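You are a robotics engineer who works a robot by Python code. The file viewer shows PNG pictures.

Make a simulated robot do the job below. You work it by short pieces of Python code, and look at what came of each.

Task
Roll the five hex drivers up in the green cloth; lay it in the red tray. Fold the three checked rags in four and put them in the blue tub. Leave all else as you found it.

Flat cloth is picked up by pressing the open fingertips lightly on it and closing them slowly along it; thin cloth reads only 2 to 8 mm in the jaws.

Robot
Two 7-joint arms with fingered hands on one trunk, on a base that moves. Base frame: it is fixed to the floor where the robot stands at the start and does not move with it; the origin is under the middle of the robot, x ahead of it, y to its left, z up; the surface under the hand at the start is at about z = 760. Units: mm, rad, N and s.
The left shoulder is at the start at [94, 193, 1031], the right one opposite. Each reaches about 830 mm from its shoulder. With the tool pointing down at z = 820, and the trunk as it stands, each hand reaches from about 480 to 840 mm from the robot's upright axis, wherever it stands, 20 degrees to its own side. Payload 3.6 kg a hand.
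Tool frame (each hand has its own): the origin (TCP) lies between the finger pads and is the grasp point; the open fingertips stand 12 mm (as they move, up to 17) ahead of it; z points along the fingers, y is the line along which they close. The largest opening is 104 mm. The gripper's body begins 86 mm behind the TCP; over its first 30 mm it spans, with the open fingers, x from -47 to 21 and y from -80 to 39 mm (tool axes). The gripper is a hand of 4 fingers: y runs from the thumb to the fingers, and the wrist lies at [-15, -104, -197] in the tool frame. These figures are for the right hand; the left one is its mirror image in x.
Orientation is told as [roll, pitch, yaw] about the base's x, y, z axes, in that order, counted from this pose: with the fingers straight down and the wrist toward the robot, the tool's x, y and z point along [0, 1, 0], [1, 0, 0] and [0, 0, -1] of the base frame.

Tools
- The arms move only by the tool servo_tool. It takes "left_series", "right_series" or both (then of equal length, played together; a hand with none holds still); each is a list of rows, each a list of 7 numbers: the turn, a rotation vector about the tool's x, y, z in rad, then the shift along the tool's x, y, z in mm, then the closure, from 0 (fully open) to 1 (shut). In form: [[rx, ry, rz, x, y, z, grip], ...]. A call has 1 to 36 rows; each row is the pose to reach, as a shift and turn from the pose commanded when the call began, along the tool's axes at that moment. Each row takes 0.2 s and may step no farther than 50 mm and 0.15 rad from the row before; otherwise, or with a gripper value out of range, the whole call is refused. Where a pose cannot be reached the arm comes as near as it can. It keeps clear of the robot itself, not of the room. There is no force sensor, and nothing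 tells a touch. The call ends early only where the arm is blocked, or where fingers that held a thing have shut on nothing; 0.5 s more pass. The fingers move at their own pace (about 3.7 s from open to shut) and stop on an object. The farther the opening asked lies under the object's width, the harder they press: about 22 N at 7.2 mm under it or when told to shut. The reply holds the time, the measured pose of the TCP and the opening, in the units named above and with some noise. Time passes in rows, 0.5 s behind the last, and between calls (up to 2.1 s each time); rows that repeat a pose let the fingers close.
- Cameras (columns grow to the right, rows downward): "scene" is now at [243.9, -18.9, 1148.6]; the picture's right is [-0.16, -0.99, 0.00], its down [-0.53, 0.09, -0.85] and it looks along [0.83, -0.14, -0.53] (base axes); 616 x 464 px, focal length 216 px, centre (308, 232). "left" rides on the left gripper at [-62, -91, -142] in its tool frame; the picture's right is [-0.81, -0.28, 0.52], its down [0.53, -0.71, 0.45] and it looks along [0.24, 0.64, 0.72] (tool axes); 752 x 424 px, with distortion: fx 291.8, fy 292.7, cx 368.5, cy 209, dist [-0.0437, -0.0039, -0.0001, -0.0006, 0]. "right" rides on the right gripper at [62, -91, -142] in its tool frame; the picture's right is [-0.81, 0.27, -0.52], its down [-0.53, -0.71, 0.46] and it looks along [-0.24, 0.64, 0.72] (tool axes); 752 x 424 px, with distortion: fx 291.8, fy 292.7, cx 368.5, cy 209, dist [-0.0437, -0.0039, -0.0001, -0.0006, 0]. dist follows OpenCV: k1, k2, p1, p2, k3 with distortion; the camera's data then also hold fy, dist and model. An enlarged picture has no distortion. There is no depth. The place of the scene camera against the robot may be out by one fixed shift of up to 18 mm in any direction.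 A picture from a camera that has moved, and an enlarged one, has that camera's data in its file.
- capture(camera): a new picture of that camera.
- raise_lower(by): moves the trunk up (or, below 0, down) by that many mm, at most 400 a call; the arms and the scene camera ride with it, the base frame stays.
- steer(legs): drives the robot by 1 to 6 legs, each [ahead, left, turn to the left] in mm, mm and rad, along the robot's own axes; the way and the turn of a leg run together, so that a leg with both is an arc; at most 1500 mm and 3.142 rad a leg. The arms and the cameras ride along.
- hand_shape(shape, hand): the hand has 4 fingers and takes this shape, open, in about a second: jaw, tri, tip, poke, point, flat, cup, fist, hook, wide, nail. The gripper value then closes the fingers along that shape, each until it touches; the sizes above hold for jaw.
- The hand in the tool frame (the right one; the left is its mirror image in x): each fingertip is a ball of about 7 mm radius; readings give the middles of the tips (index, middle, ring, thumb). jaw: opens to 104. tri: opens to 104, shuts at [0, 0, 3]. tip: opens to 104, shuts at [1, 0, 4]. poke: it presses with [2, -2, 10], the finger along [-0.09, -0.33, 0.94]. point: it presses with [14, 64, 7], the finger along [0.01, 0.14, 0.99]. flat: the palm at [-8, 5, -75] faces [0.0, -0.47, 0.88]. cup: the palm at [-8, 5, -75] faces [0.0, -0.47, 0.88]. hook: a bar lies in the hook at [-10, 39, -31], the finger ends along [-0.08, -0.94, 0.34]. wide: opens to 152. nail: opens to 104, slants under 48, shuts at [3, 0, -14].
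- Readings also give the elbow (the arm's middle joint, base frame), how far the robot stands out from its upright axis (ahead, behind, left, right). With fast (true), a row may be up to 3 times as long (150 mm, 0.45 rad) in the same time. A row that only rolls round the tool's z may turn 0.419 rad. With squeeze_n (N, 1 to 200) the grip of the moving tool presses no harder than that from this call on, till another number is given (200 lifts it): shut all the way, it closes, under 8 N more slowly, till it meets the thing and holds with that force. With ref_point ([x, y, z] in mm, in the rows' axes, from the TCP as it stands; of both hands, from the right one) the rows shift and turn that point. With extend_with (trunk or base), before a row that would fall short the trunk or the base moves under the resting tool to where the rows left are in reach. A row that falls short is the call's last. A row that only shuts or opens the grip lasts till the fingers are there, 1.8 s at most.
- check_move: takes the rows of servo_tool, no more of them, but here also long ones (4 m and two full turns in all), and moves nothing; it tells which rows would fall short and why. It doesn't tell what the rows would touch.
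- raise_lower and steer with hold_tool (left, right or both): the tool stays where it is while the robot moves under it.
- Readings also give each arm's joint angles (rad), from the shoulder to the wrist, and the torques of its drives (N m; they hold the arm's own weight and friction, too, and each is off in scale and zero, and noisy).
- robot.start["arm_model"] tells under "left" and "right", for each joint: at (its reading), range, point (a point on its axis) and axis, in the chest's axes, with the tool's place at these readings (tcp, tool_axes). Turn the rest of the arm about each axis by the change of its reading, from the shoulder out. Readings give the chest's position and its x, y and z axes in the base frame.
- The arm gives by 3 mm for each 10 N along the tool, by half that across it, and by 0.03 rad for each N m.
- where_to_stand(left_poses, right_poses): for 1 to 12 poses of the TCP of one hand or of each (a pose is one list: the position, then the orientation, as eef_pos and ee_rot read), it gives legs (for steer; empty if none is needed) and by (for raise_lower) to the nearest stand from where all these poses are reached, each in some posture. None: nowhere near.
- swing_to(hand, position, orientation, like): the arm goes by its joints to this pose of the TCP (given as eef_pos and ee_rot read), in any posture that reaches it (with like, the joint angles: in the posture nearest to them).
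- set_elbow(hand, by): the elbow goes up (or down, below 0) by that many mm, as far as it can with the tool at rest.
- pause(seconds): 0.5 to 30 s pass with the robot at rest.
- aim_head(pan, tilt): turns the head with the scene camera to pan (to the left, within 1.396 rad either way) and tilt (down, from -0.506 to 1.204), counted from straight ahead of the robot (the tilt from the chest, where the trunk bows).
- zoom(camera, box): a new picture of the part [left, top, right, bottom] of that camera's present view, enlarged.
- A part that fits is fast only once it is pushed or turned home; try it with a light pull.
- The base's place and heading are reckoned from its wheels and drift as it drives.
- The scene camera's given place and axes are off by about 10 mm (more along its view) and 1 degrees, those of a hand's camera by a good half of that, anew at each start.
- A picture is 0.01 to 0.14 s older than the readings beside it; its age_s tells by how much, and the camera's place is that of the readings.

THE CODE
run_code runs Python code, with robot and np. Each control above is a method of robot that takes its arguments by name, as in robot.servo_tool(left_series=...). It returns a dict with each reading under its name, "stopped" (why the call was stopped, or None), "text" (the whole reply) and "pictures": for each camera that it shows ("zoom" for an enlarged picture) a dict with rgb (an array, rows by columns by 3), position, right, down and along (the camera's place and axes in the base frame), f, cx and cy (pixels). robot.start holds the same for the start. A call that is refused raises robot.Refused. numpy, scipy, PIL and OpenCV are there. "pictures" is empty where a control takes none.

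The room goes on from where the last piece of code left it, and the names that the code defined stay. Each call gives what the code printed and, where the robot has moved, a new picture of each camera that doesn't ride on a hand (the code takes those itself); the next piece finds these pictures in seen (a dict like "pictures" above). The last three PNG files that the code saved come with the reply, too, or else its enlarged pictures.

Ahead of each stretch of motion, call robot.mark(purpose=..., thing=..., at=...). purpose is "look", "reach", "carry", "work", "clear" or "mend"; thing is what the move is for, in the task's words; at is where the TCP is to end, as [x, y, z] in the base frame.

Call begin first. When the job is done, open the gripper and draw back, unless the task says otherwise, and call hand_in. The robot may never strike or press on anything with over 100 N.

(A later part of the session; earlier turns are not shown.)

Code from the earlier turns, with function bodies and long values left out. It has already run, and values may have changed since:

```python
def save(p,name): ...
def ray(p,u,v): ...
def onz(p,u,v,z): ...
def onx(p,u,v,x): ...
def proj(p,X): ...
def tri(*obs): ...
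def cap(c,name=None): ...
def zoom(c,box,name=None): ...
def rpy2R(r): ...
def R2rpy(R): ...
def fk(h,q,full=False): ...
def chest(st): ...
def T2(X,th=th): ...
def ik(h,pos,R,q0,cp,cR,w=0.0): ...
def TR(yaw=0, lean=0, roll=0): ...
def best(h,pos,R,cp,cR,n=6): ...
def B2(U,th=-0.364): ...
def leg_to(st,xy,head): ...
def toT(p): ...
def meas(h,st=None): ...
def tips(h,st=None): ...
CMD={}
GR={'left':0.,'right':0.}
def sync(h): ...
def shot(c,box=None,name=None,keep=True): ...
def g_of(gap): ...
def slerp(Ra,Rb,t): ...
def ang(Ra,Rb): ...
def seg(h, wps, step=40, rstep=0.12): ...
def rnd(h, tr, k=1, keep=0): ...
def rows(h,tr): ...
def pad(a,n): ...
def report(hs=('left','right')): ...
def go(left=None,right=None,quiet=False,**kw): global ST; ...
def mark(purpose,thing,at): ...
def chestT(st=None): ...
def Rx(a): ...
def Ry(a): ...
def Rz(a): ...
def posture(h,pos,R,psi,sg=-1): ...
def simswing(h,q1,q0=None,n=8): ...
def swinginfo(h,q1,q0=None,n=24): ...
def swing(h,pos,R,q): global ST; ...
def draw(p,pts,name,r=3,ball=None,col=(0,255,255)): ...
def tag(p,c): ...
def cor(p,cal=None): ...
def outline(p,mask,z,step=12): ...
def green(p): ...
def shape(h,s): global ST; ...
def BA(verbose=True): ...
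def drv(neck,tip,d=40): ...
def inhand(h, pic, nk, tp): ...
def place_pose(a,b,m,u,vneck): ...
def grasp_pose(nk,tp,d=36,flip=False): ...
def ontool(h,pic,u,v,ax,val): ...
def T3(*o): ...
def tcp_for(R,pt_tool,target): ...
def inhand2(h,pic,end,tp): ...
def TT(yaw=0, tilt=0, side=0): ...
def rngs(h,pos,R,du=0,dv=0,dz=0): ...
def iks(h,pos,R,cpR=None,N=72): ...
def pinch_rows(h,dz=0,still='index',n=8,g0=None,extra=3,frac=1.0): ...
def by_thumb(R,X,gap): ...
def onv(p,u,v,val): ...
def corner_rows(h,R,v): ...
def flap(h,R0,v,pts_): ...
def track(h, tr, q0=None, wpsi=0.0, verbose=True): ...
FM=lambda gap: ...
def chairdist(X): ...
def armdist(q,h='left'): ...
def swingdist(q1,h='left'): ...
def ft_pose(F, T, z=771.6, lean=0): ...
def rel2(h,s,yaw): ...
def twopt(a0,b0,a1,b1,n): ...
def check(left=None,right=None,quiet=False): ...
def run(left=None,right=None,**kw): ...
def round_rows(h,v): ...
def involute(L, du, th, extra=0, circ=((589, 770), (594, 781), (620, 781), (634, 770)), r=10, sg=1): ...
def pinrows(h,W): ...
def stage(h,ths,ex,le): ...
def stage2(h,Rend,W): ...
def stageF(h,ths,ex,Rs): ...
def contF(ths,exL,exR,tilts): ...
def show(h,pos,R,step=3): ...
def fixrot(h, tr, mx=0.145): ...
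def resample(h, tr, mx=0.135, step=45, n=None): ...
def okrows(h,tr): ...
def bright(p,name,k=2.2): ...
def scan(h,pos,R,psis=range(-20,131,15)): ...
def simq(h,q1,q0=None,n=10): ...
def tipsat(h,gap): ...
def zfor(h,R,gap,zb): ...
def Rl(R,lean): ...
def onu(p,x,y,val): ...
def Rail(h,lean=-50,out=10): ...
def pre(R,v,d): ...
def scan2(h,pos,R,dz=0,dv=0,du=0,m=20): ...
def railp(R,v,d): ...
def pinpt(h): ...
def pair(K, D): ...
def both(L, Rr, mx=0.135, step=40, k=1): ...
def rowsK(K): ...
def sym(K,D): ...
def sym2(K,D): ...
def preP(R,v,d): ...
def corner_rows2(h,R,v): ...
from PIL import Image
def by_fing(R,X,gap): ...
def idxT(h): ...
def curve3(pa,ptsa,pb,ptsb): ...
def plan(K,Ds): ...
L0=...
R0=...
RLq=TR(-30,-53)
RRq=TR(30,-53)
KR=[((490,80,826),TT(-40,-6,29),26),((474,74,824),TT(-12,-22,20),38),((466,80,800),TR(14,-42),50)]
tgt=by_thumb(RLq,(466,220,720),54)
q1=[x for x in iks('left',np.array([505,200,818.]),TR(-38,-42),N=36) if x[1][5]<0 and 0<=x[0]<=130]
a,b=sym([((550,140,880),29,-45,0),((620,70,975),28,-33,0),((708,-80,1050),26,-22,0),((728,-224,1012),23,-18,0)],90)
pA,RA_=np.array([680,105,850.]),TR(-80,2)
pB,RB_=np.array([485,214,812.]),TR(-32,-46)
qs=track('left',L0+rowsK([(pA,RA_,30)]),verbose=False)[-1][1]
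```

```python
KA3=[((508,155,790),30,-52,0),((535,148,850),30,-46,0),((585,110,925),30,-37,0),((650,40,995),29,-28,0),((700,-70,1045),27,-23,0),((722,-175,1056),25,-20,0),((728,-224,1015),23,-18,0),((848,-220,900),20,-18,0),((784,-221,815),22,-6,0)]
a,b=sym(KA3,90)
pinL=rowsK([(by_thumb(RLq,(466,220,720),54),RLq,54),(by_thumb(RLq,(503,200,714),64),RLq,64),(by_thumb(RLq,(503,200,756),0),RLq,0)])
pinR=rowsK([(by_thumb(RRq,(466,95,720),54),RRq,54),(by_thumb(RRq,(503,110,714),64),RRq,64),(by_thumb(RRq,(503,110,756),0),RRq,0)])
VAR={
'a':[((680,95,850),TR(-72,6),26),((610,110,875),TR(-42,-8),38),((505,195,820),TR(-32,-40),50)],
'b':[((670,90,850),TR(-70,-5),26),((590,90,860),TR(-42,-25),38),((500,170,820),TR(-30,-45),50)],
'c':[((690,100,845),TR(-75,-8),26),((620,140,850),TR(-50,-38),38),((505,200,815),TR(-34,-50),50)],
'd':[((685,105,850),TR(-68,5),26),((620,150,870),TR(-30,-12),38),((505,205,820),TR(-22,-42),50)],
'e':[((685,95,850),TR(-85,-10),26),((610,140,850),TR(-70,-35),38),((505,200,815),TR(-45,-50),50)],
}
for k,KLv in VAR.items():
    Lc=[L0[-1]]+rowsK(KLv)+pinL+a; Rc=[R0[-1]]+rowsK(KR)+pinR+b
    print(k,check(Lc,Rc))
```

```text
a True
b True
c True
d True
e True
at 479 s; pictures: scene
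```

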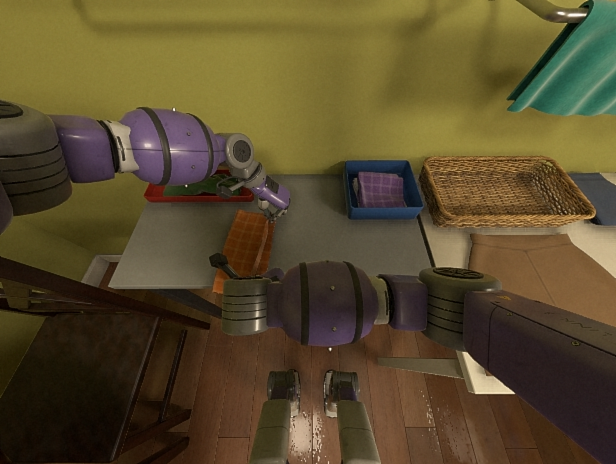

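```python
np.set_printoptions(precision=1,suppress=True)
res={}
for k in 'abcd':
    sv=(dict(CMD),dict(GR))
    CMD['left']=L0[-1][:2]; CMD['right']=R0[-1][:2]; GR['left']=L0[-1][2]; GR['right']=R0[-1][2]
    L1,R1=both(rowsK(VAR[k]),rowsK(KR),mx=0.14,step=42,k=1)
    CMD.update(sv[0]); GR.update(sv[1])
    res[k]=(L0+L1,R0+R1,check(L0+L1+pinL+a,R0+R1+pinR+b)); print(k,len(L1),res[k][2])
good=[k for k in 'badc' if res[k][2]]
if good:
    L,Rr,_=res[good[0]]; print(good[0])
    mark('clear','orange checked rag',L[3][0])
    if go(L[:4],Rr[:4]):
        mark('reach','near corners of the doubled orange rag',L[-1][0])
        go(L[4:],Rr[4:])
    pz=shot('scene',[190,190,310,310],keep=False); bright(pz,'s1.png',1.5)
    pl=shot('left',None,keep=False); bright(pl,'l0.png',1.5)
    pr=shot('right',None,keep=False); bright(pr,'r0.png',1.4)
```

```text
a 13 True
b 14 True
c 14 True
d 14 True
b
left [703.9  82.7 808.5] err [0.  0.4 0.7] rot 0.004 gap 18.5 q [1.69, 0.51, -1.96, 1.27, 1.9, -0.8, -1.04] elb [ 530.2  290.8 1174. ]
right [501.6  92.  805.7] err [-0.7 -0.7 -1.2] rot 0.008 gap 19.6 q [0.94, 0.14, -1.53, 1.88, 0.24, -1.72, 2.63] elb [ 430.4 -239.4  990. ]
left [499.3 170.6 821.1] err [-0.7  0.6  1.1] rot 0.007 gap 48.8 q [-0.46, 0.47, 0.07, 1.93, -0.55, 0.51, 0.84] elb [  74.1  305.4 1036. ]
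right [466.   79.7 799.6] err [ 0.  -0.3 -0.4] rot 0.002 gap 49.2 q [0.7, 0.18, -1.95, 1.69, -1.1, -1.64, 1.76] elb [ 353.4 -250.6  953. ]
at 484 s; pictures: scene, s1.png, l0.png, r0.png
```

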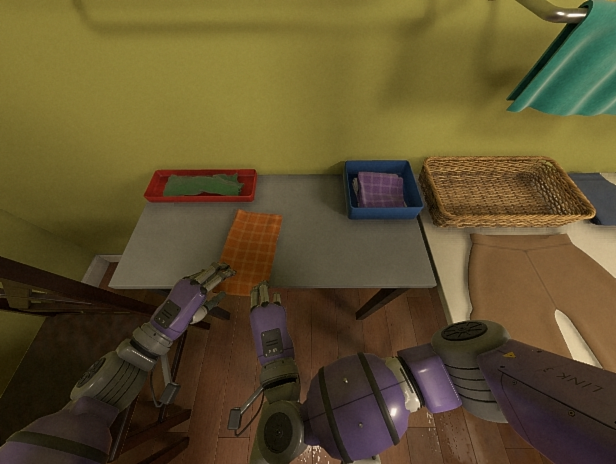

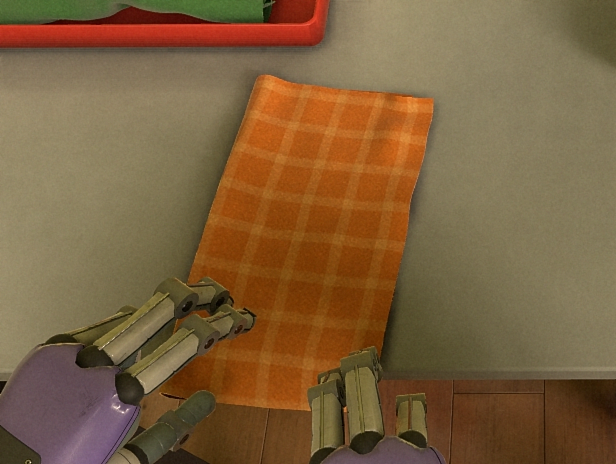

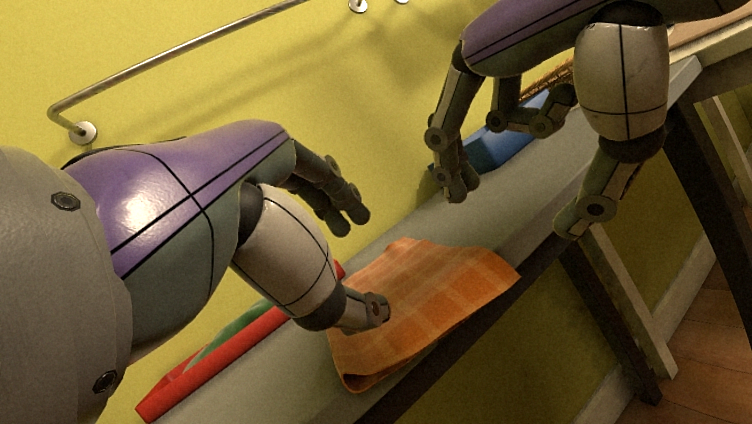

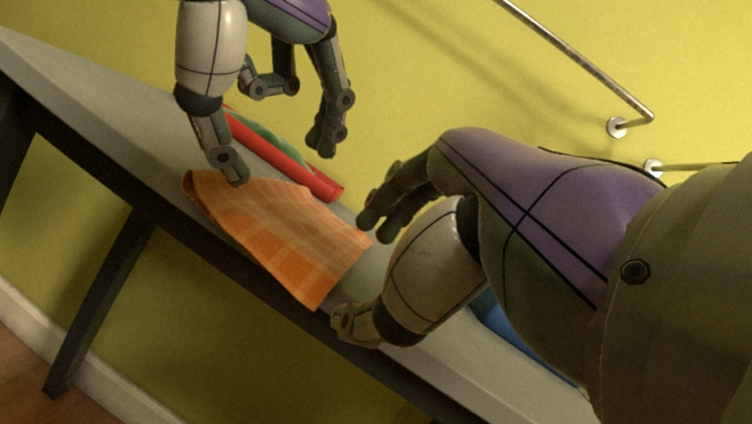

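```python
zl=shot('left',[315,225,545,405],keep=False); bright(zl,'l1.png',1.8)
zr=shot('right',[170,155,390,325],keep=False); bright(zr,'r1.png',1.6)
print('right corner',T3((pl,520,277),(pr,315,311)))
print('fold corner',T3((pl,350,390),(pr,184,182)))
for x,y in [(260,74),(433,98),(385,370),(163,395),(310,409),(178,330)]: print(onz(cor(pz),x,y,764))
```

```text
right corner (array([490.1,  88.3, 745.2]), [0.5, 0.5])
fold corner (array([499.4, 219.4, 762.3]), [0.5, 0.5])
[745.4 201.3 764. ]
[723.1  64.  764. ]
[512.3  80.8 764. ]
[495.4 220.8 764. ]
[487.2 125.8 764. ]
[538.1 220.5 764. ]
at 484 s; pictures: l1.png, r1.png
```

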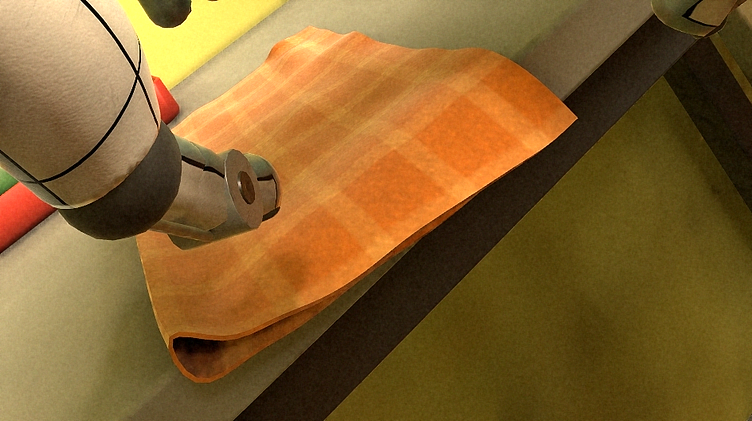

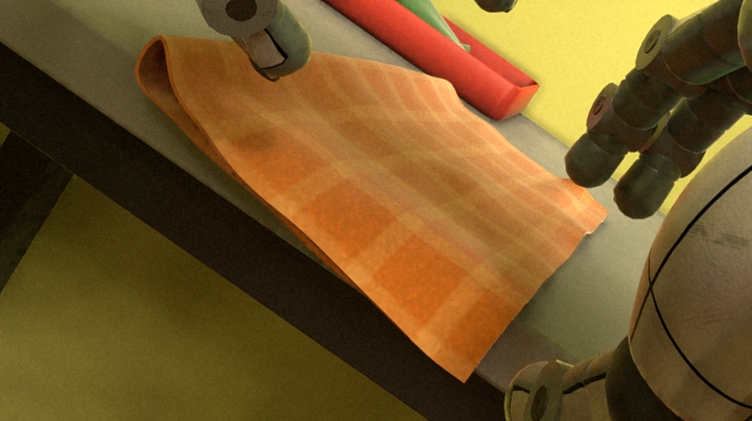

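```python
print('top'); curve3(zl,[(175,335),(215,338),(260,330),(320,300),(400,245),(470,197),(530,155)],zr,[(160,36),(168,65),(183,100),(208,135),(240,180),(300,238),(370,298),(425,352),(465,382)])
print('bottom'); curve3(zl,[(178,368),(205,382),(240,366),(290,336),(350,296),(420,243)],zr,[(138,65),(140,85),(160,110),(200,148),(245,188),(300,243),(350,287)])
print('table edge',onz(cor(zl),560,25,760.4),onz(cor(zr),60,75,760.4))
```

```text
top
(175, 335) [495.3 216.1 774.1] [0.0, 0.0]
(215, 338) [501.6 209.1 763.3] [0.0, 0.0]
(260, 330) [522.4 198.6 745.2] [0.0, 0.0]
(320, 300) [505.5 180.3 748.8] [0.0, 0.0]
(400, 245) [454.8 164.5 774.5] [0.0, 0.0]
(470, 197) [427.7 155.7 788.2] [0.0, 0.0]
(530, 155) [410.  150.7 797.3] [0.0, 0.0]
bottom
(178, 368) [500.7 221.  763.1] [1.2, 1.2]
(205, 382) [505.4 218.  754.2] [0.0, 0.0]
(240, 366) [494.5 207.6 757.3] [0.4, 0.4]
(290, 336) [469.6 193.8 768.5] [0.5, 0.5]
(350, 296) [446.7 180.7 779.1] [0.3, 0.3]
(420, 243) [420.3 170.2 793. ] [0.0, 0.0]
table edge [507.8  61.6 760.4] [470.8 219.  760.4]
at 484 s; pictures: none, as the robot has not moved
```

```python
pz2=shot('scene',[205,270,265,305],keep=False); bright(pz2,'s1.png',1.5)
curve3(pz,[(165,395),(180,398),(220,404),(260,407),(308,410)],zl,[(172,340),(185,335),(215,338),(260,330),(320,300),(400,245),(470,197),(530,155),(577,118)])
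curve3(pz,[(165,395),(180,398),(220,404),(260,407),(308,410)],zr,[(160,36),(168,65),(183,100),(208,135),(240,180),(300,238),(370,298),(425,352),(465,382)])
print('edge',onz(cor(pz),450,370,760.4),onz(cor(pz),450,379,750))
```

```text
(165, 395) [493.  215.1 773.8] [0.0, 0.0]
(180, 398) [492.8 208.1 767.4] [0.0, 0.0]
(220, 404) [491.4 185.5 758. ] [0.0, 0.0]
(260, 407) [490.7 161.1 753.9] [0.2, 0.2]
(308, 410) [490.  131.  749.6] [0.0, 0.0]
(165, 395) [492.7 214.5 775.1] [0.0, 0.0]
(180, 398) [492.3 207.2 769.3] [0.0, 0.0]
(220, 404) [491.  185.  759.7] [0.1, 0.1]
(260, 407) [490.8 161.  753.4] [0.1, 0.1]
(308, 410) [489.8 130.7 750.1] [0.1, 0.1]
edge [513.5  39.3 760.4] [510.5  40.1 750. ]
at 484 s; pictures: s1.png
```

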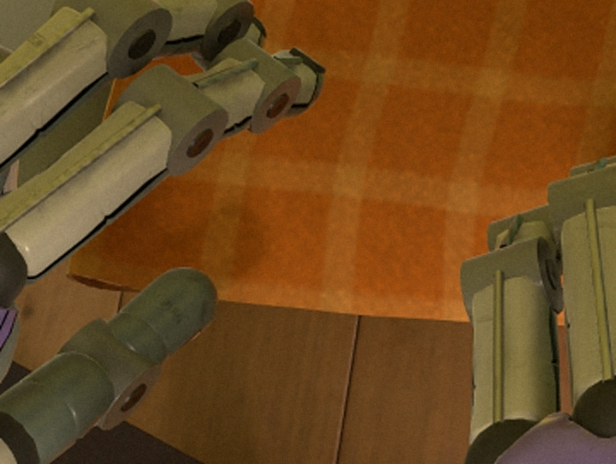

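```python
vL,vR=203,109
KL=[(by_thumb(RLq,(468,203,778),55),TR(-30,-49),55),(by_thumb(RLq,(464,214,745),58),RLq,58),(by_thumb(RLq,(468,213,722),62),RLq,62)]
KR2=[(by_thumb(RRq,(455,88,765),55),TR(22,-47),55),(by_thumb(RRq,(460,96,740),58),TR(28,-52),58),(by_thumb(RRq,(468,100,720),62),RRq,62)]
L,Rr=both(rowsK(KL),rowsK(KR2),mx=0.12,step=30,k=1)
mark('reach','near corners of the doubled orange rag',L[-1][0])
run(L,Rr)
pl=shot('left',[300,100,620,340],keep=False); bright(pl,'l0.png',1.8)
pr=shot('right',[130,100,450,340],keep=False); bright(pr,'r0.png',1.6)
```

```text
left [485.4 203.4 755.1] err [-0.4  0.7  0.9] rot 0.006 gap 62.2 q [-0.29, 0.36, 0.11, 1.44, -0.47, 0.96, 0.66] elb [106.5 273.9 997. ]
right [485.9 109.6 751. ] err [ 0.2 -0.7 -1.2] rot 0.005 gap 59.6 q [0.76, 0.13, -2.07, 1.32, -1.31, -1.41, 2.12] elb [ 369.6 -237.   957. ]
at 486 s; pictures: scene, l0.png, r0.png
```

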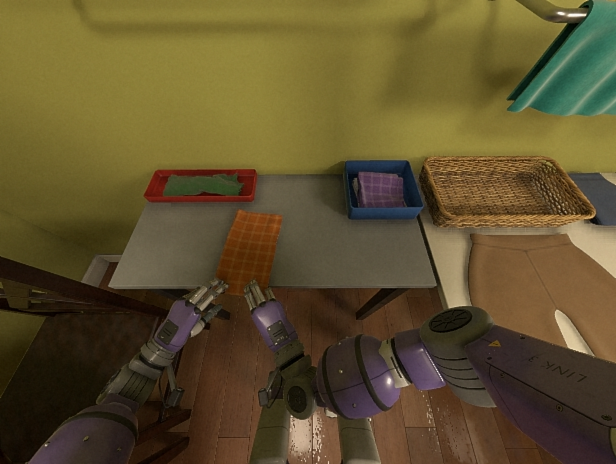

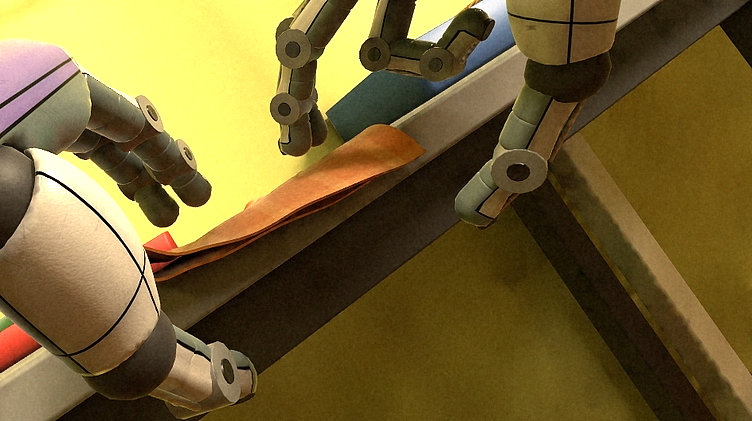

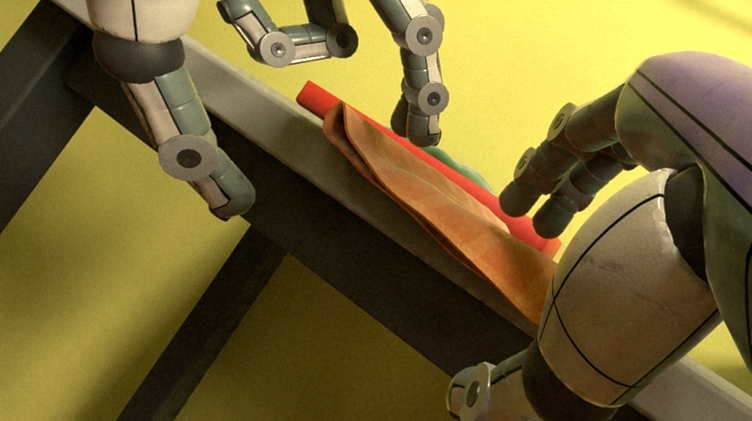

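```python
print(onu(pl,388,172,492),onu(pl,424,151,490))
vL,vR=204,111.5
def corner_rows3(h,R,v,s):
    W=[((480,v+s*5,717),65),((493,v+s*1,716),66),((502.5,v,719),62),((503,v,725),56),((503,v,732),50),((503,v,739),44),((503,v,744),38),((503,v,748),32),((503,v,752),26),((503,v,754.5),20),((503,v,756),15),((503,v,757),10),((503,v,757.5),5),((503,v,757.5),0)]
    return seg(h,[(by_thumb(R,X,g),R,g,1) for X,g in W]+[(None,None,0,1)])
L=corner_rows3('left',RLq,vL,1); Rr=corner_rows3('right',RRq,vR,-1)
mark('reach','near corners of the doubled orange rag',L[-1][0])
run(L,Rr,squeeze_n=9)
print(pinpt('left'),pinpt('right'))
pl=shot('left',[300,100,620,340],keep=False); bright(pl,'l0.png',1.8)
pr=shot('right',[130,100,450,340],keep=False); bright(pr,'r0.png',1.6)
pz=shot('scene',[335,150,430,225],keep=False); bright(pz,'s1.png',1.6)
```

```text
[492.  108.1 745.7] [490.   88.5 744.7]
left [503.8 204.3 766.9] err [-0.8  1.2  2. ] rot 0.007 gap 0.0 q [-0.27, 0.37, 0.12, 1.48, -0.49, 0.92, 0.7] elb [111.7 276.9 995. ]
right [504.6 112.4 766. ] err [0.1 0.  1.1] rot 0.007 gap 0.0 q [0.8, 0.15, -2.03, 1.37, -1.3, -1.37, 2.08] elb [ 379.3 -242.9  962. ]
[506.6 201.9 760.6] [506.6 113.6 760.6]
at 490 s; pictures: scene, l0.png, r0.png, s1.png
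```

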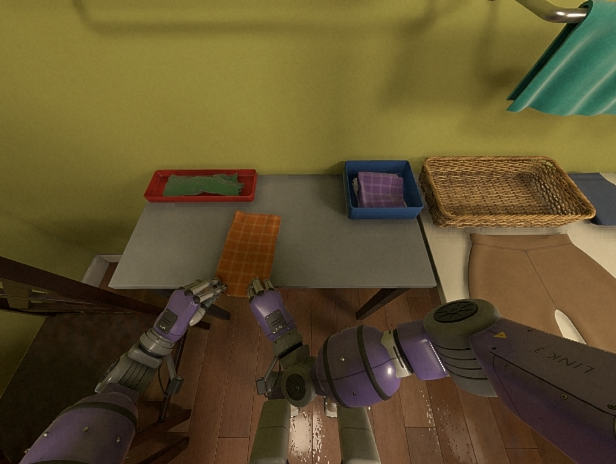

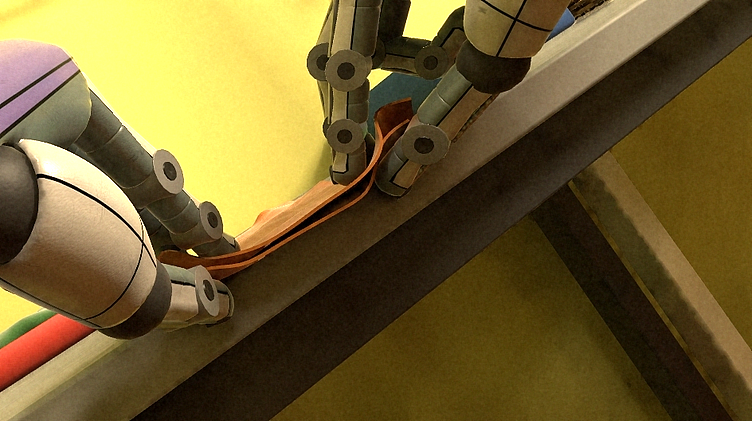

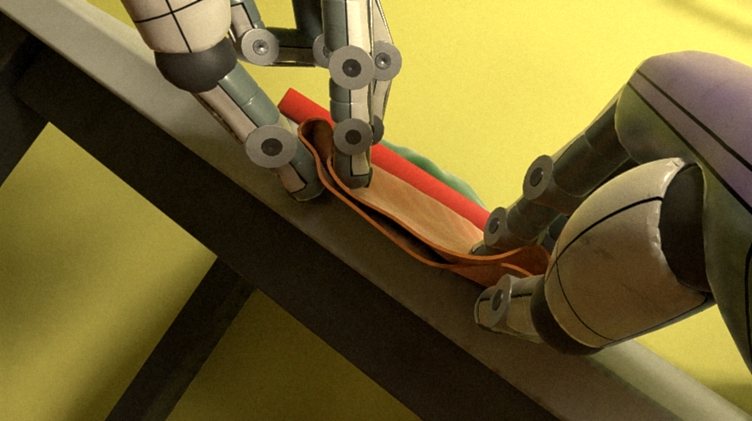

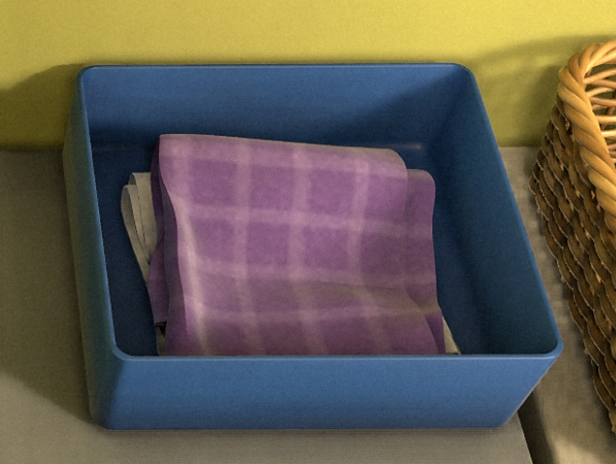

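```python
KA3=[((508,158,790),30,-52,0),((528,156,843),30,-47,0),((570,140,912),30,-39,0),((625,100,978),30,-31,0),((675,30,1034),29,-25,0),((708,-70,1066),27,-22,0),((722,-170,1070),25,-20,0),((728,-218,1060),24,-19,0),((730,-222,1032),23,-18,0)]
L,Rr=both(*sym(KA3,88.5),mx=0.12,step=36,k=1)
a,b=sym([((848,-220,915),20,-18,0),((784,-221,815),22,-6,0)],88.5)
ok=check(L+a,Rr+b); print(len(L),ok)
np.set_printoptions(precision=2,suppress=True)
ol=track('left',L,verbose=False); print([round(armdist(x[1])) for x in ol])
np.set_printoptions(precision=1,suppress=True)
if ok:
    mark('carry','orange checked rag to the blue tub',L[-1][0])
    go(L,Rr)
    pl=shot('left',None,keep=False); bright(pl,'l0.png',1.6)
    pr=shot('right',None,keep=False); bright(pr,'r0.png',1.5)
    pz=shot('scene',[320,100,460,230],keep=False); bright(pz,'s1.png',1.6)
```

```text
19 True
[232, 227, 222, 221, 222, 222, 224, 223, 209, 183, 168, 175, 198, 232, 263, 295, 328, 353, 365]
left [ 729.2 -178.8 1037.9] err [-1.2 -0.8  1. ] rot 0.007 gap 0.0 q [1.31, 0.06, -1.11, 1.75, 0.21, -1.43, 0.88] elb [ 519.8  155.2 1083. ]
right [ 730.1 -265.7 1037.7] err [-0.4  0.4  0.8] rot 0.002 gap 0.0 q [1.66, 1.31, -1.47, 2.07, 0.92, -0.61, 0.65] elb [ 359.9 -517.8 1225. ]
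at 495 s; pictures: scene, l0.png, r0.png, s1.png
```

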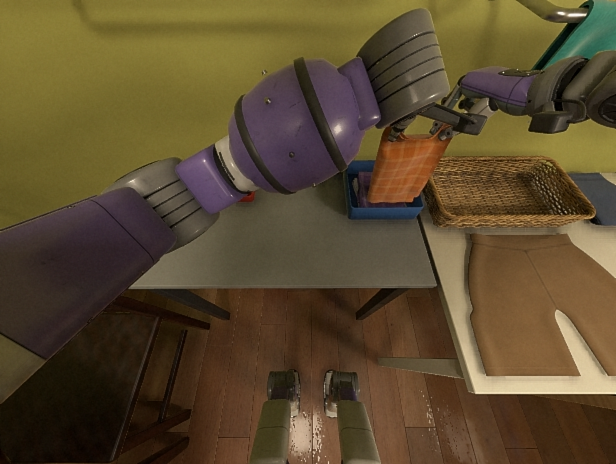

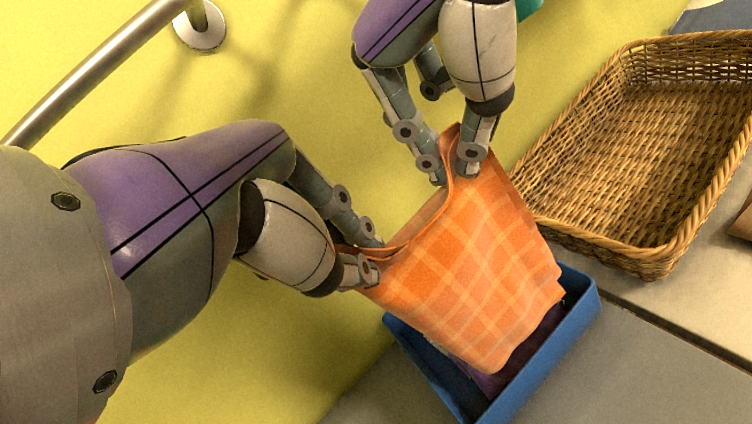

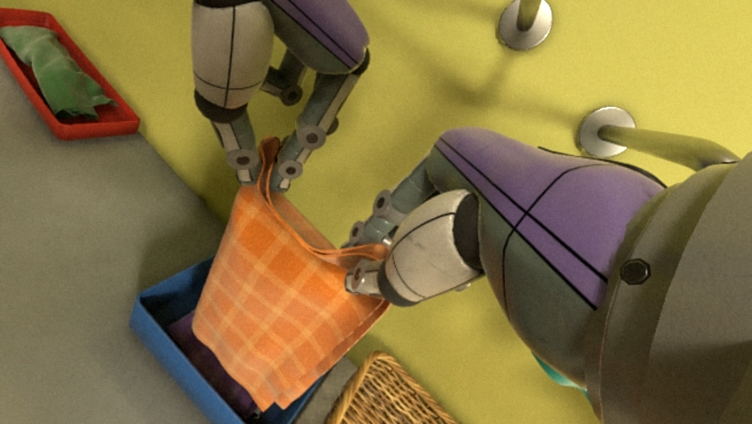

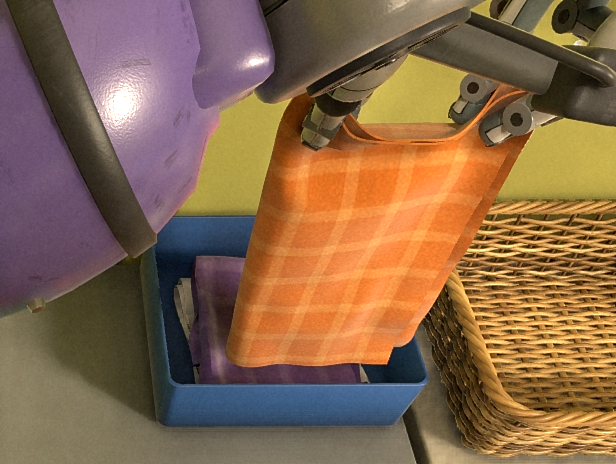

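```python
print('bottom left',T3((pz,232,362),(pl,492,374),(pr,194,333)))
print('bottom right inner',T3((pz,388,364),(pl,566,293),(pr,263,411)))
print('bottom right outer',T3((pz,408,343),(pl,562,275),(pr,285,408)))
print('purple far left',T3((pz,196,256),(pl,447,353)))
zl=shot('left',[380,240,620,424],keep=False); bright(zl,'l1.png',1.8)
zr=shot('right',[120,250,340,424],keep=False); bright(zr,'r1.png',1.8)
```

```text
bottom left (array([ 740.7, -186.7,  802.2]), [4.2, 2.8, 3.5])
bottom right inner (array([ 727.3, -296.7,  824.5]), [0.4, 2.3, 2.7])
bottom right outer (array([ 737.8, -309.1,  835.9]), [0.4, 3.5, 3.5])
purple far left (array([ 760.9, -156.1,  881.4]), [20.0, 20.0])
at 495 s; pictures: l1.png, r1.png
```

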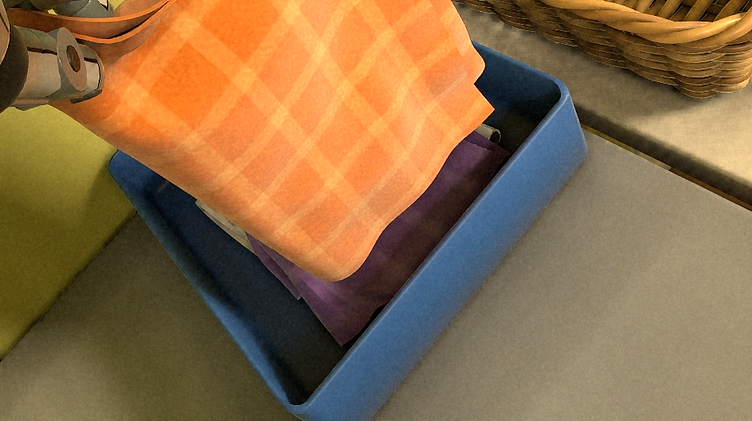

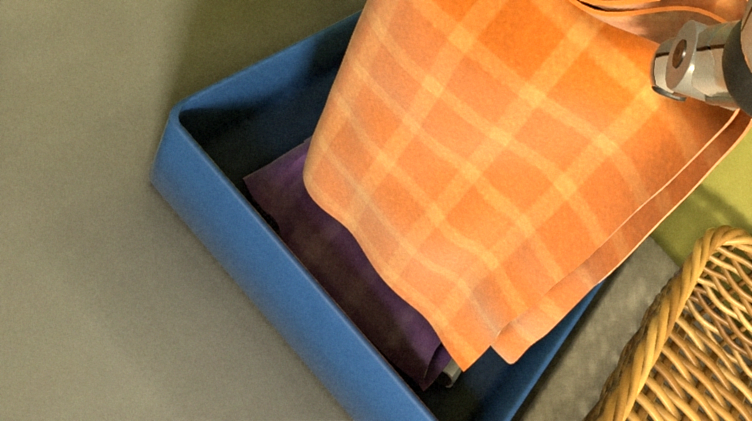

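```python
def sym3(K,D):
    L=[];Rr=[]
    for c,a,y,l,dz in K:
        A,B_=sym2([(c,a,y,l,0)],np.sqrt(D*D-dz*dz))
        L.append((A[0][0]+[0,0,dz/2],A[0][1],A[0][2])); Rr.append((B_[0][0]-[0,0,dz/2],B_[0][1],B_[0][2]))
    return L,Rr
KB3=[((732,-222,1026),0,23,-18,6),((734,-222,1016),0,23,-18,11),((742,-222,1002),0,23,-18,12),((764,-222,985),0,22,-18,12),((792,-222,962),0,22,-18,12),((820,-222,936),0,21,-18,12),((844,-222,908),0,20,-18,12)]
L,Rr=sym3(KB3,89)
L,Rr=L[:2]+[L[2]]+L[3:],Rr[:2]+[Rr[2]]+Rr[3:]
ok=check(L,Rr); print(ok,[round(np.linalg.norm(a[0]-b[0])) for a,b in zip(L,L[1:])])
if ok:
    mark('work','orange checked rag, second fold in the blue tub',L[-1][0])
    go(L,Rr)
    pl=shot('left',None,keep=False); bright(pl,'l0.png',1.7)
    pr=shot('right',None,keep=False); bright(pr,'r0.png',1.6)
    pz=shot('scene',[330,130,440,225],keep=False); bright(pz,'s1.png',1.7)
```

```text
True [8, 16, 28, 36, 38, 37]
left [ 843.8 -177.1  919.6] err [-0.6  1.   0.7] rot 0.002 gap 0.0 q [1.34, -0.05, -1.2, 1.05, 0.19, -0.86, 0.9] elb [ 520.7  119.2 1089. ]
right [ 843.4 -265.3  908.4] err [-1.1  0.6  1.5] rot 0.003 gap 0.0 q [1.52, 0.91, -1.58, 1.42, 0.82, -0.32, 0.65] elb [ 454.3 -450.8 1167. ]
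at 497 s; pictures: scene, l0.png, r0.png, s1.png
```

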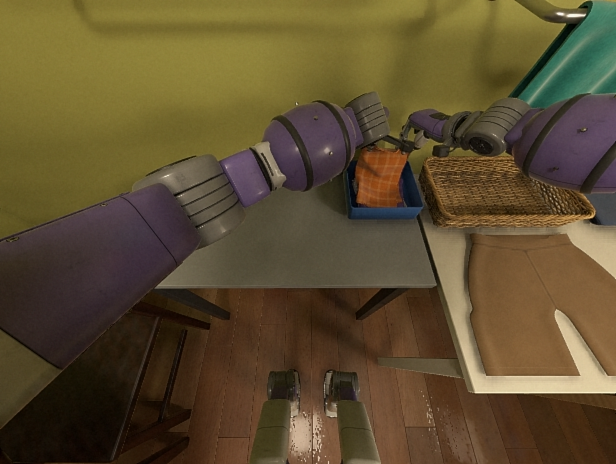

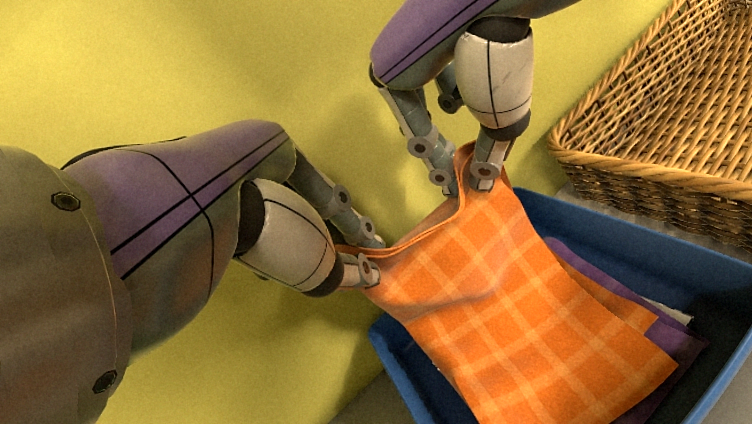

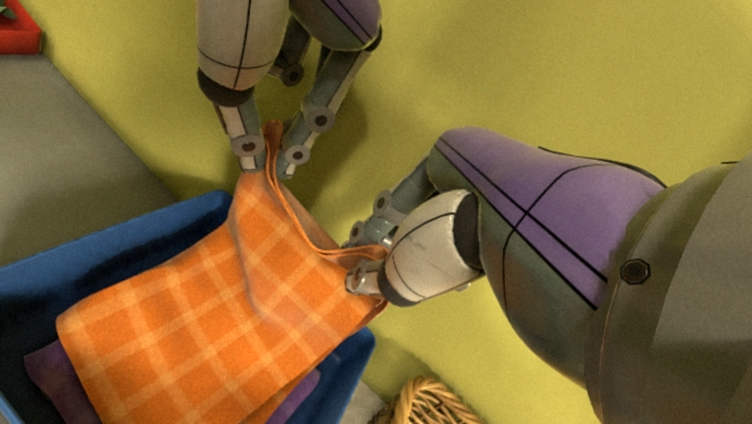

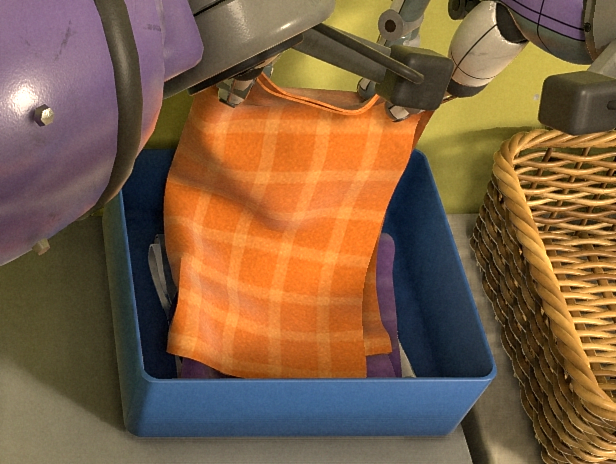

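```python
print('near left',T3((pz,167,352),(pr,57,319)))
print('near right under',T3((pz,391,351),(pl,658,317)))
for z in (778,785,792): print(z,'near right top',onz(cor(pl),678,365,z),'edge',onz(cor(pl),630,410,z),onz(cor(pr),80,385,z),onz(cor(pr),103,422,z))
print('purple corners',T3((pz,385,234),(pl,549,238)),onz(cor(pl),708,342,772),onz(cor(pr),24,357,772))
curve3(pz,[(170,330),(178,295),(172,255),(165,205),(175,160),(195,100)],pr,[(57,319),(75,303),(120,280),(170,255),(205,238),(228,220),(233,195),(242,172)])
```

```text
near left (array([ 755.4, -154.4,  786.1]), [0.3, 0.3])
near right under (array([ 755.4, -288.5,  787.8]), [0.2, 0.2])
778 near right top [ 734.7 -271.9  778. ] edge [ 738.1 -232.5  778. ] [ 745.5 -193.6  778. ] [ 742.4 -218.5  778. ]
785 near right top [ 733.6 -269.7  785. ] edge [ 736.9 -231.4  785. ] [ 744.3 -195.4  785. ] [ 741.4 -219.6  785. ]
792 near right top [ 732.5 -267.4  792. ] edge [ 735.8 -230.3  792. ] [ 743.2 -197.1  792. ] [ 740.3 -220.6  792. ]
purple corners (array([ 847.8, -303.9,  789.9]), [1.1, 1.1]) [ 731.  -296.6  772. ] [ 734.6 -159.7  772. ]
(170, 330) [ 764.4 -155.2  796.2] [0.1, 0.1]
(178, 295) [ 782.2 -159.7  807.1] [0.1, 0.1]
(172, 255) [ 814.2 -159.5  806.9] [0.0, 0.0]
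(165, 205) [ 855.  -159.1  808. ] [0.0, 0.0]
(175, 160) [ 863.8 -160.8  836.8] [0.0, 0.0]
(195, 100) [ 854.8 -161.8  885.7] [2.5, 2.5]
at 497 s; pictures: none, as the robot has not moved
```

```python
KC3=[((838,-221.5,895),1,20,-17,11),((823,-221,877),1.5,20,-15,10),((805,-220.5,853),2,21,-12,8),((790,-220,832),3,22,-9,6),((781,-220,818),3,22,-7,5)]
L,Rr=sym3(KC3,89)
ok=check(L,Rr); print(ok)
if ok:
    mark('work','orange checked rag, second fold in the blue tub',L[-1][0])
    go(L,Rr)
    pl=shot('left',None,keep=False); bright(pl,'l0.png',1.9)
    pr=shot('right',None,keep=False); bright(pr,'r0.png',1.8)
    pz=shot('scene',[330,130,440,225],keep=False); bright(pz,'s1.png',1.7)
```

```text
True
left [ 784.3 -175.6  825.9] err [-0.3  0.7  0.7] rot 0.007 gap 0.0 q [1.31, -0.03, -1.42, 1.0, 0.38, -0.8, 0.9] elb [ 512.6  123.6 1077. ]
right [ 779.8 -262.8  821. ] err [-0.2  1.1  0.8] rot 0.006 gap 0.0 q [1.37, 0.89, -1.57, 1.46, 0.71, -0.43, 0.73] elb [ 441.5 -448.2 1137. ]
at 498 s; pictures: scene, l0.png, r0.png, s1.png
```

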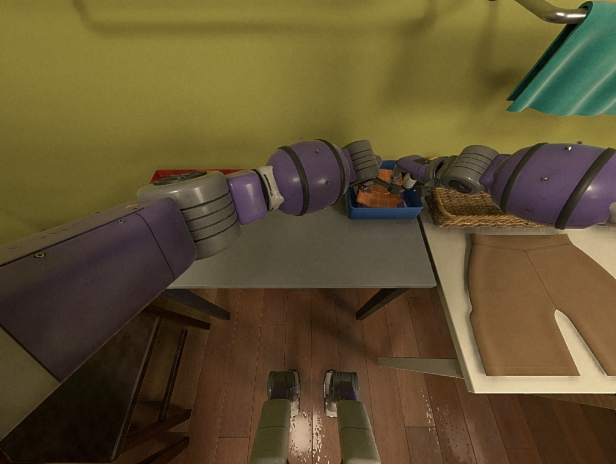

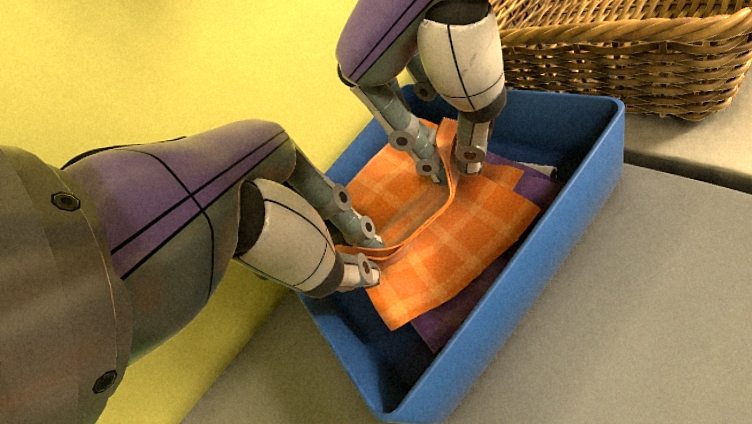

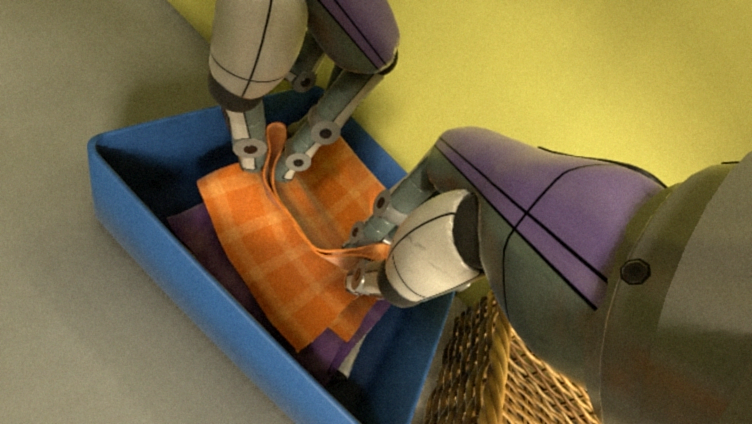

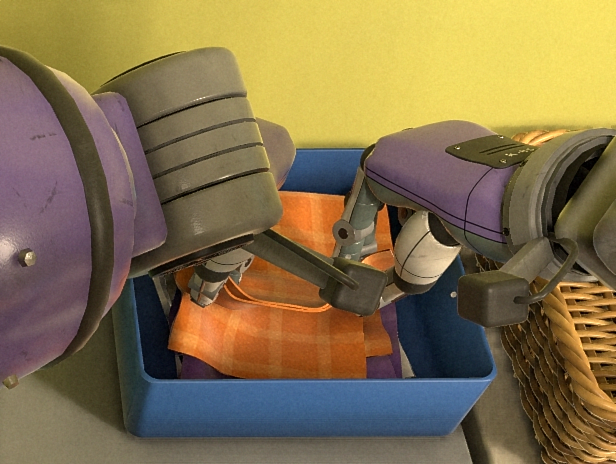

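```python
curve3(pz,[(228,283),(245,299),(275,307),(305,310),(325,309)],pl,[(345,250),(385,257),(405,247),(430,225),(452,198),(452,175),(445,150),(442,122)])
print(T3((pl,440,120),(pr,389,246)))
for z in (805,815): print(z,onz(cor(pr),342,138,z),onz(cor(pr),385,187,z),onz(cor(pz),281,192,z),onz(cor(pz),350,195,z))
print(T3((pl,388,143),(pz,350,195)))
```

```text
(228, 283) [ 773.8 -183.4  827.9] [0.0, 0.0]
(245, 299) [ 767.3 -194.   821.4] [0.0, 0.0]
(275, 307) [ 768.3 -213.7  813.2] [0.0, 0.0]
(305, 310) [ 789.6 -243.2  784.9] [0.0, 0.0]
(325, 309) [ 753.5 -235.   829.7] [0.3, 0.3]
(array([ 762.3, -257.4,  862.1]), [2.1, 2.1])
805 [ 876.5 -178.2  805. ] [ 871.3 -235.3  805. ] [ 869.7 -235.2  805. ] [ 867.  -278.7  805. ]
815 [ 861.7 -182.5  815. ] [ 856.9 -235.6  815. ] [ 859.4 -230.8  815. ] [ 856.8 -273.4  815. ]
(array([ 845.7, -263.1,  823.9]), [5.1, 5.1])
at 498 s; pictures: none, as the robot has not moved
```

```python
def rel(h,s):
    p,R=CMD[h]; y=R[:,1]*[1,1,0]
    return seg(h,[(p-y*4+[-1,0,0],None,8,1),(p-y*9+[-3,0,1],None,18,1),(p-y*9+[-9,s*1,10],None,19,1),(p-y*9+[-20,s*3,26],None,21,1),(p-y*9+[-34,s*7,50],None,25,1)])
L0=rel('left',1); R0=rel('right',-1)
KL=[((705,-135,905),TR(-30,-10),30),((660,-60,925),TR(-38,-12),36)]
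KR=[((700,-290,903),TR(26,-8),30),((664,-320,915),TR(32,-8),36)]
sv=(dict(CMD),dict(GR))
CMD['left']=L0[-1][:2]; CMD['right']=R0[-1][:2]; GR['left']=L0[-1][2]; GR['right']=R0[-1][2]
L1,R1=both(rowsK(KL),rowsK(KR),mx=0.14,step=40,k=1)
CMD.update(sv[0]); GR.update(sv[1])
mark('clear','orange checked rag',L1[-1][0])
run(L0+L1,R0+R1)
pl=shot('left',None,keep=False); pr=shot('right',None,keep=False)
pz=shot('scene',[335,150,430,225],keep=False); bright(pz,'s1.png',1.6)
bright(pl,'l0.png',1.6); bright(pr,'r0.png',1.5)
```

```text
left [659.7 -59.7 925.9] err [-0.3  0.3  0.9] rot 0.003 gap 35.1 q [1.3, 0.62, -1.4, 2.06, 0.41, -1.01, 0.9] elb [ 479.6  319.7 1097. ]
right [ 664.2 -320.7  915.9] err [ 0.2 -0.7  0.9] rot 0.008 gap 36.6 q [1.59, 1.41, -1.72, 1.96, 1.23, -0.37, 0.11] elb [ 329.  -526.4 1219. ]
at 501 s; pictures: scene, s1.png, l0.png, r0.png
```

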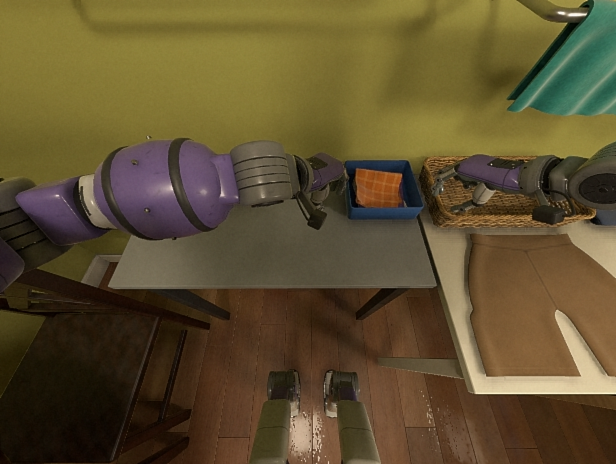

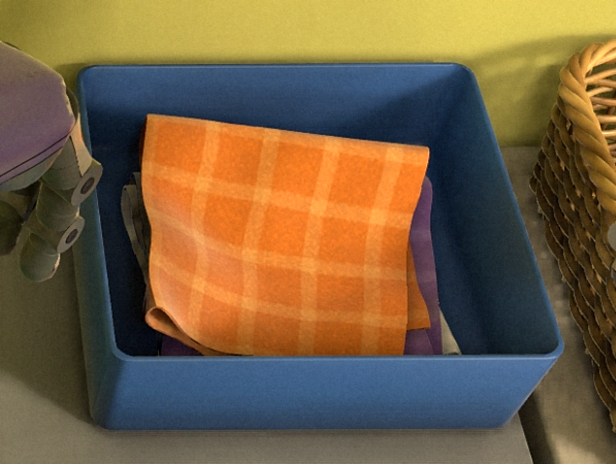

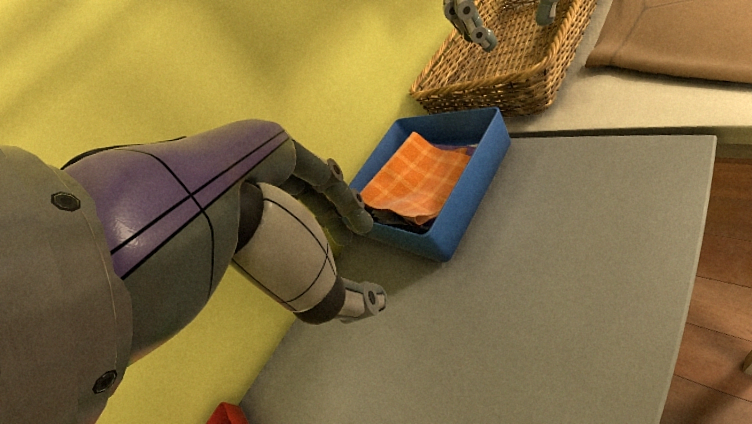

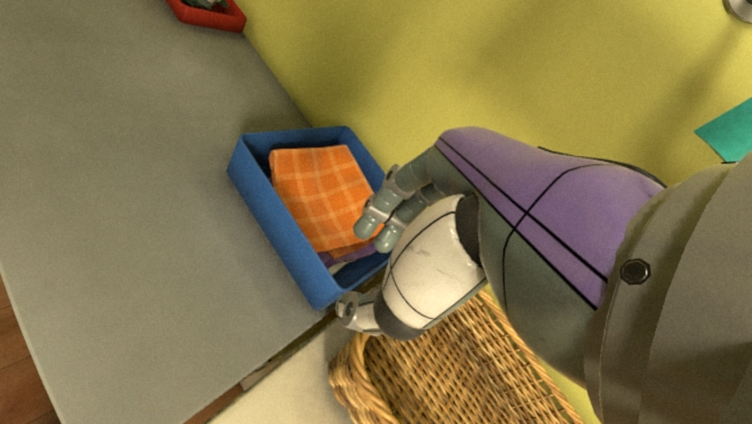

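```python
zl=shot('left',[335,95,525,275],keep=False); bright(zl,'l1.png',1.9)
zr=shot('right',[220,115,420,315],keep=False); bright(zr,'r1.png',1.6)
print('far left',T3((pz,147,114),(pr,345,145)))
print('far right',T3((pz,430,147),(pl,414,132)))
print('near left',T3((pz,152,310),(pl,421,222),(pr,272,151)))
zt=shot('scene',[140,155,265,215],keep=False); bright(zt,'t1.png',1.6)
```

```text
far left (array([ 859.5, -160. ,  815.3]), [2.1, 2.1])
far right (array([ 840.7, -296.8,  814.2]), [0.4, 0.4])
near left (array([ 741.2, -151.8,  810.6]), [2.2, 3.7, 1.6])
at 501 s; pictures: l1.png, r1.png, t1.png
```

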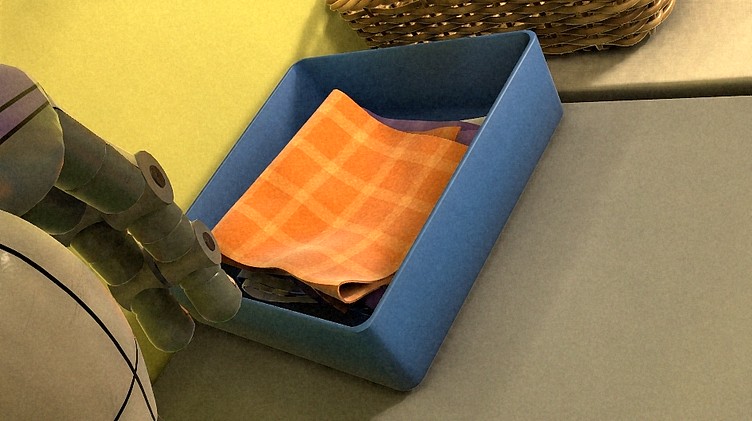

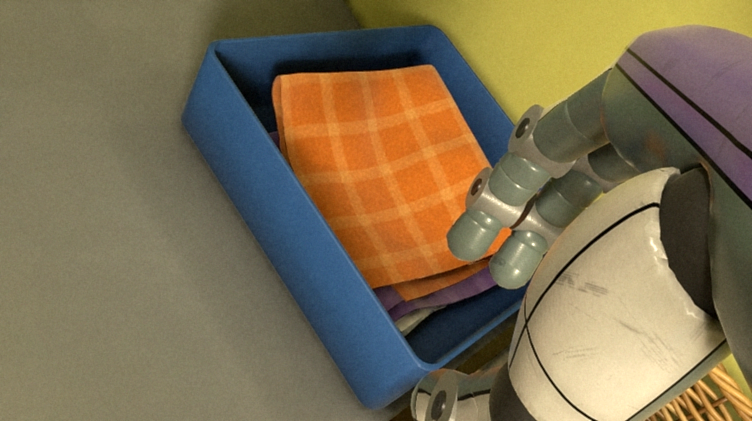

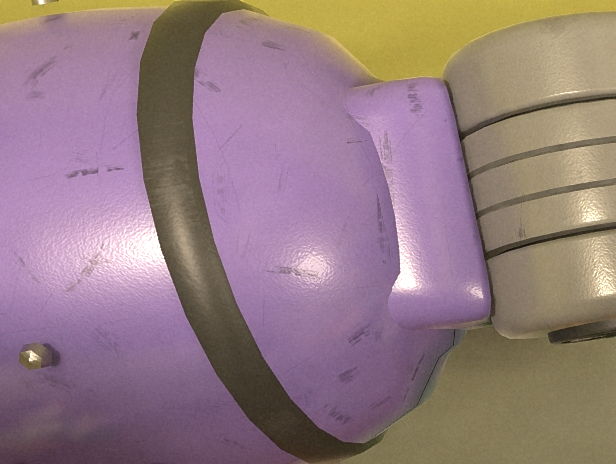

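```python
KL=[((600,-25,915),TR(-35,-20),70),((545,10,890),TR(-32,-26),104)]
KR=[((615,-308,905),TR(25,-14),70),((560,-295,880),TR(18,-20),104)]
L,Rr=both(rowsK(KL),rowsK(KR),mx=0.12,step=30,k=1)
mark('clear','hands clear of the tub and the tray',L[-1][0])
run(L,Rr)
zt=shot('scene',[140,155,265,215],keep=False); bright(zt,'t1.png',1.6)
pz=shot('scene',[335,150,430,225],keep=False); bright(pz,'s1.png',1.6)
ps=shot('scene',None,keep=False); Image.fromarray(ps['rgb']).resize((1232,928),Image.LANCZOS).save('s0.png')
```

```text
left [544.2  10.6 890.3] err [-0.8  0.6  0.3] rot 0.003 gap 98.0 q [0.76, 0.95, -1.4, 2.4, -0.47, -0.92, 1.26] elb [ 341.4  398.7 1063. ]
right [ 559.4 -295.   881. ] err [-0.6  0.   1. ] rot 0.008 gap 102.1 q [1.07, 1.55, -1.69, 2.3, -0.69, -0.58, 1.9] elb [ 275.5 -535.  1220. ]
at 503 s; pictures: scene, t1.png, s1.png, s0.png
```

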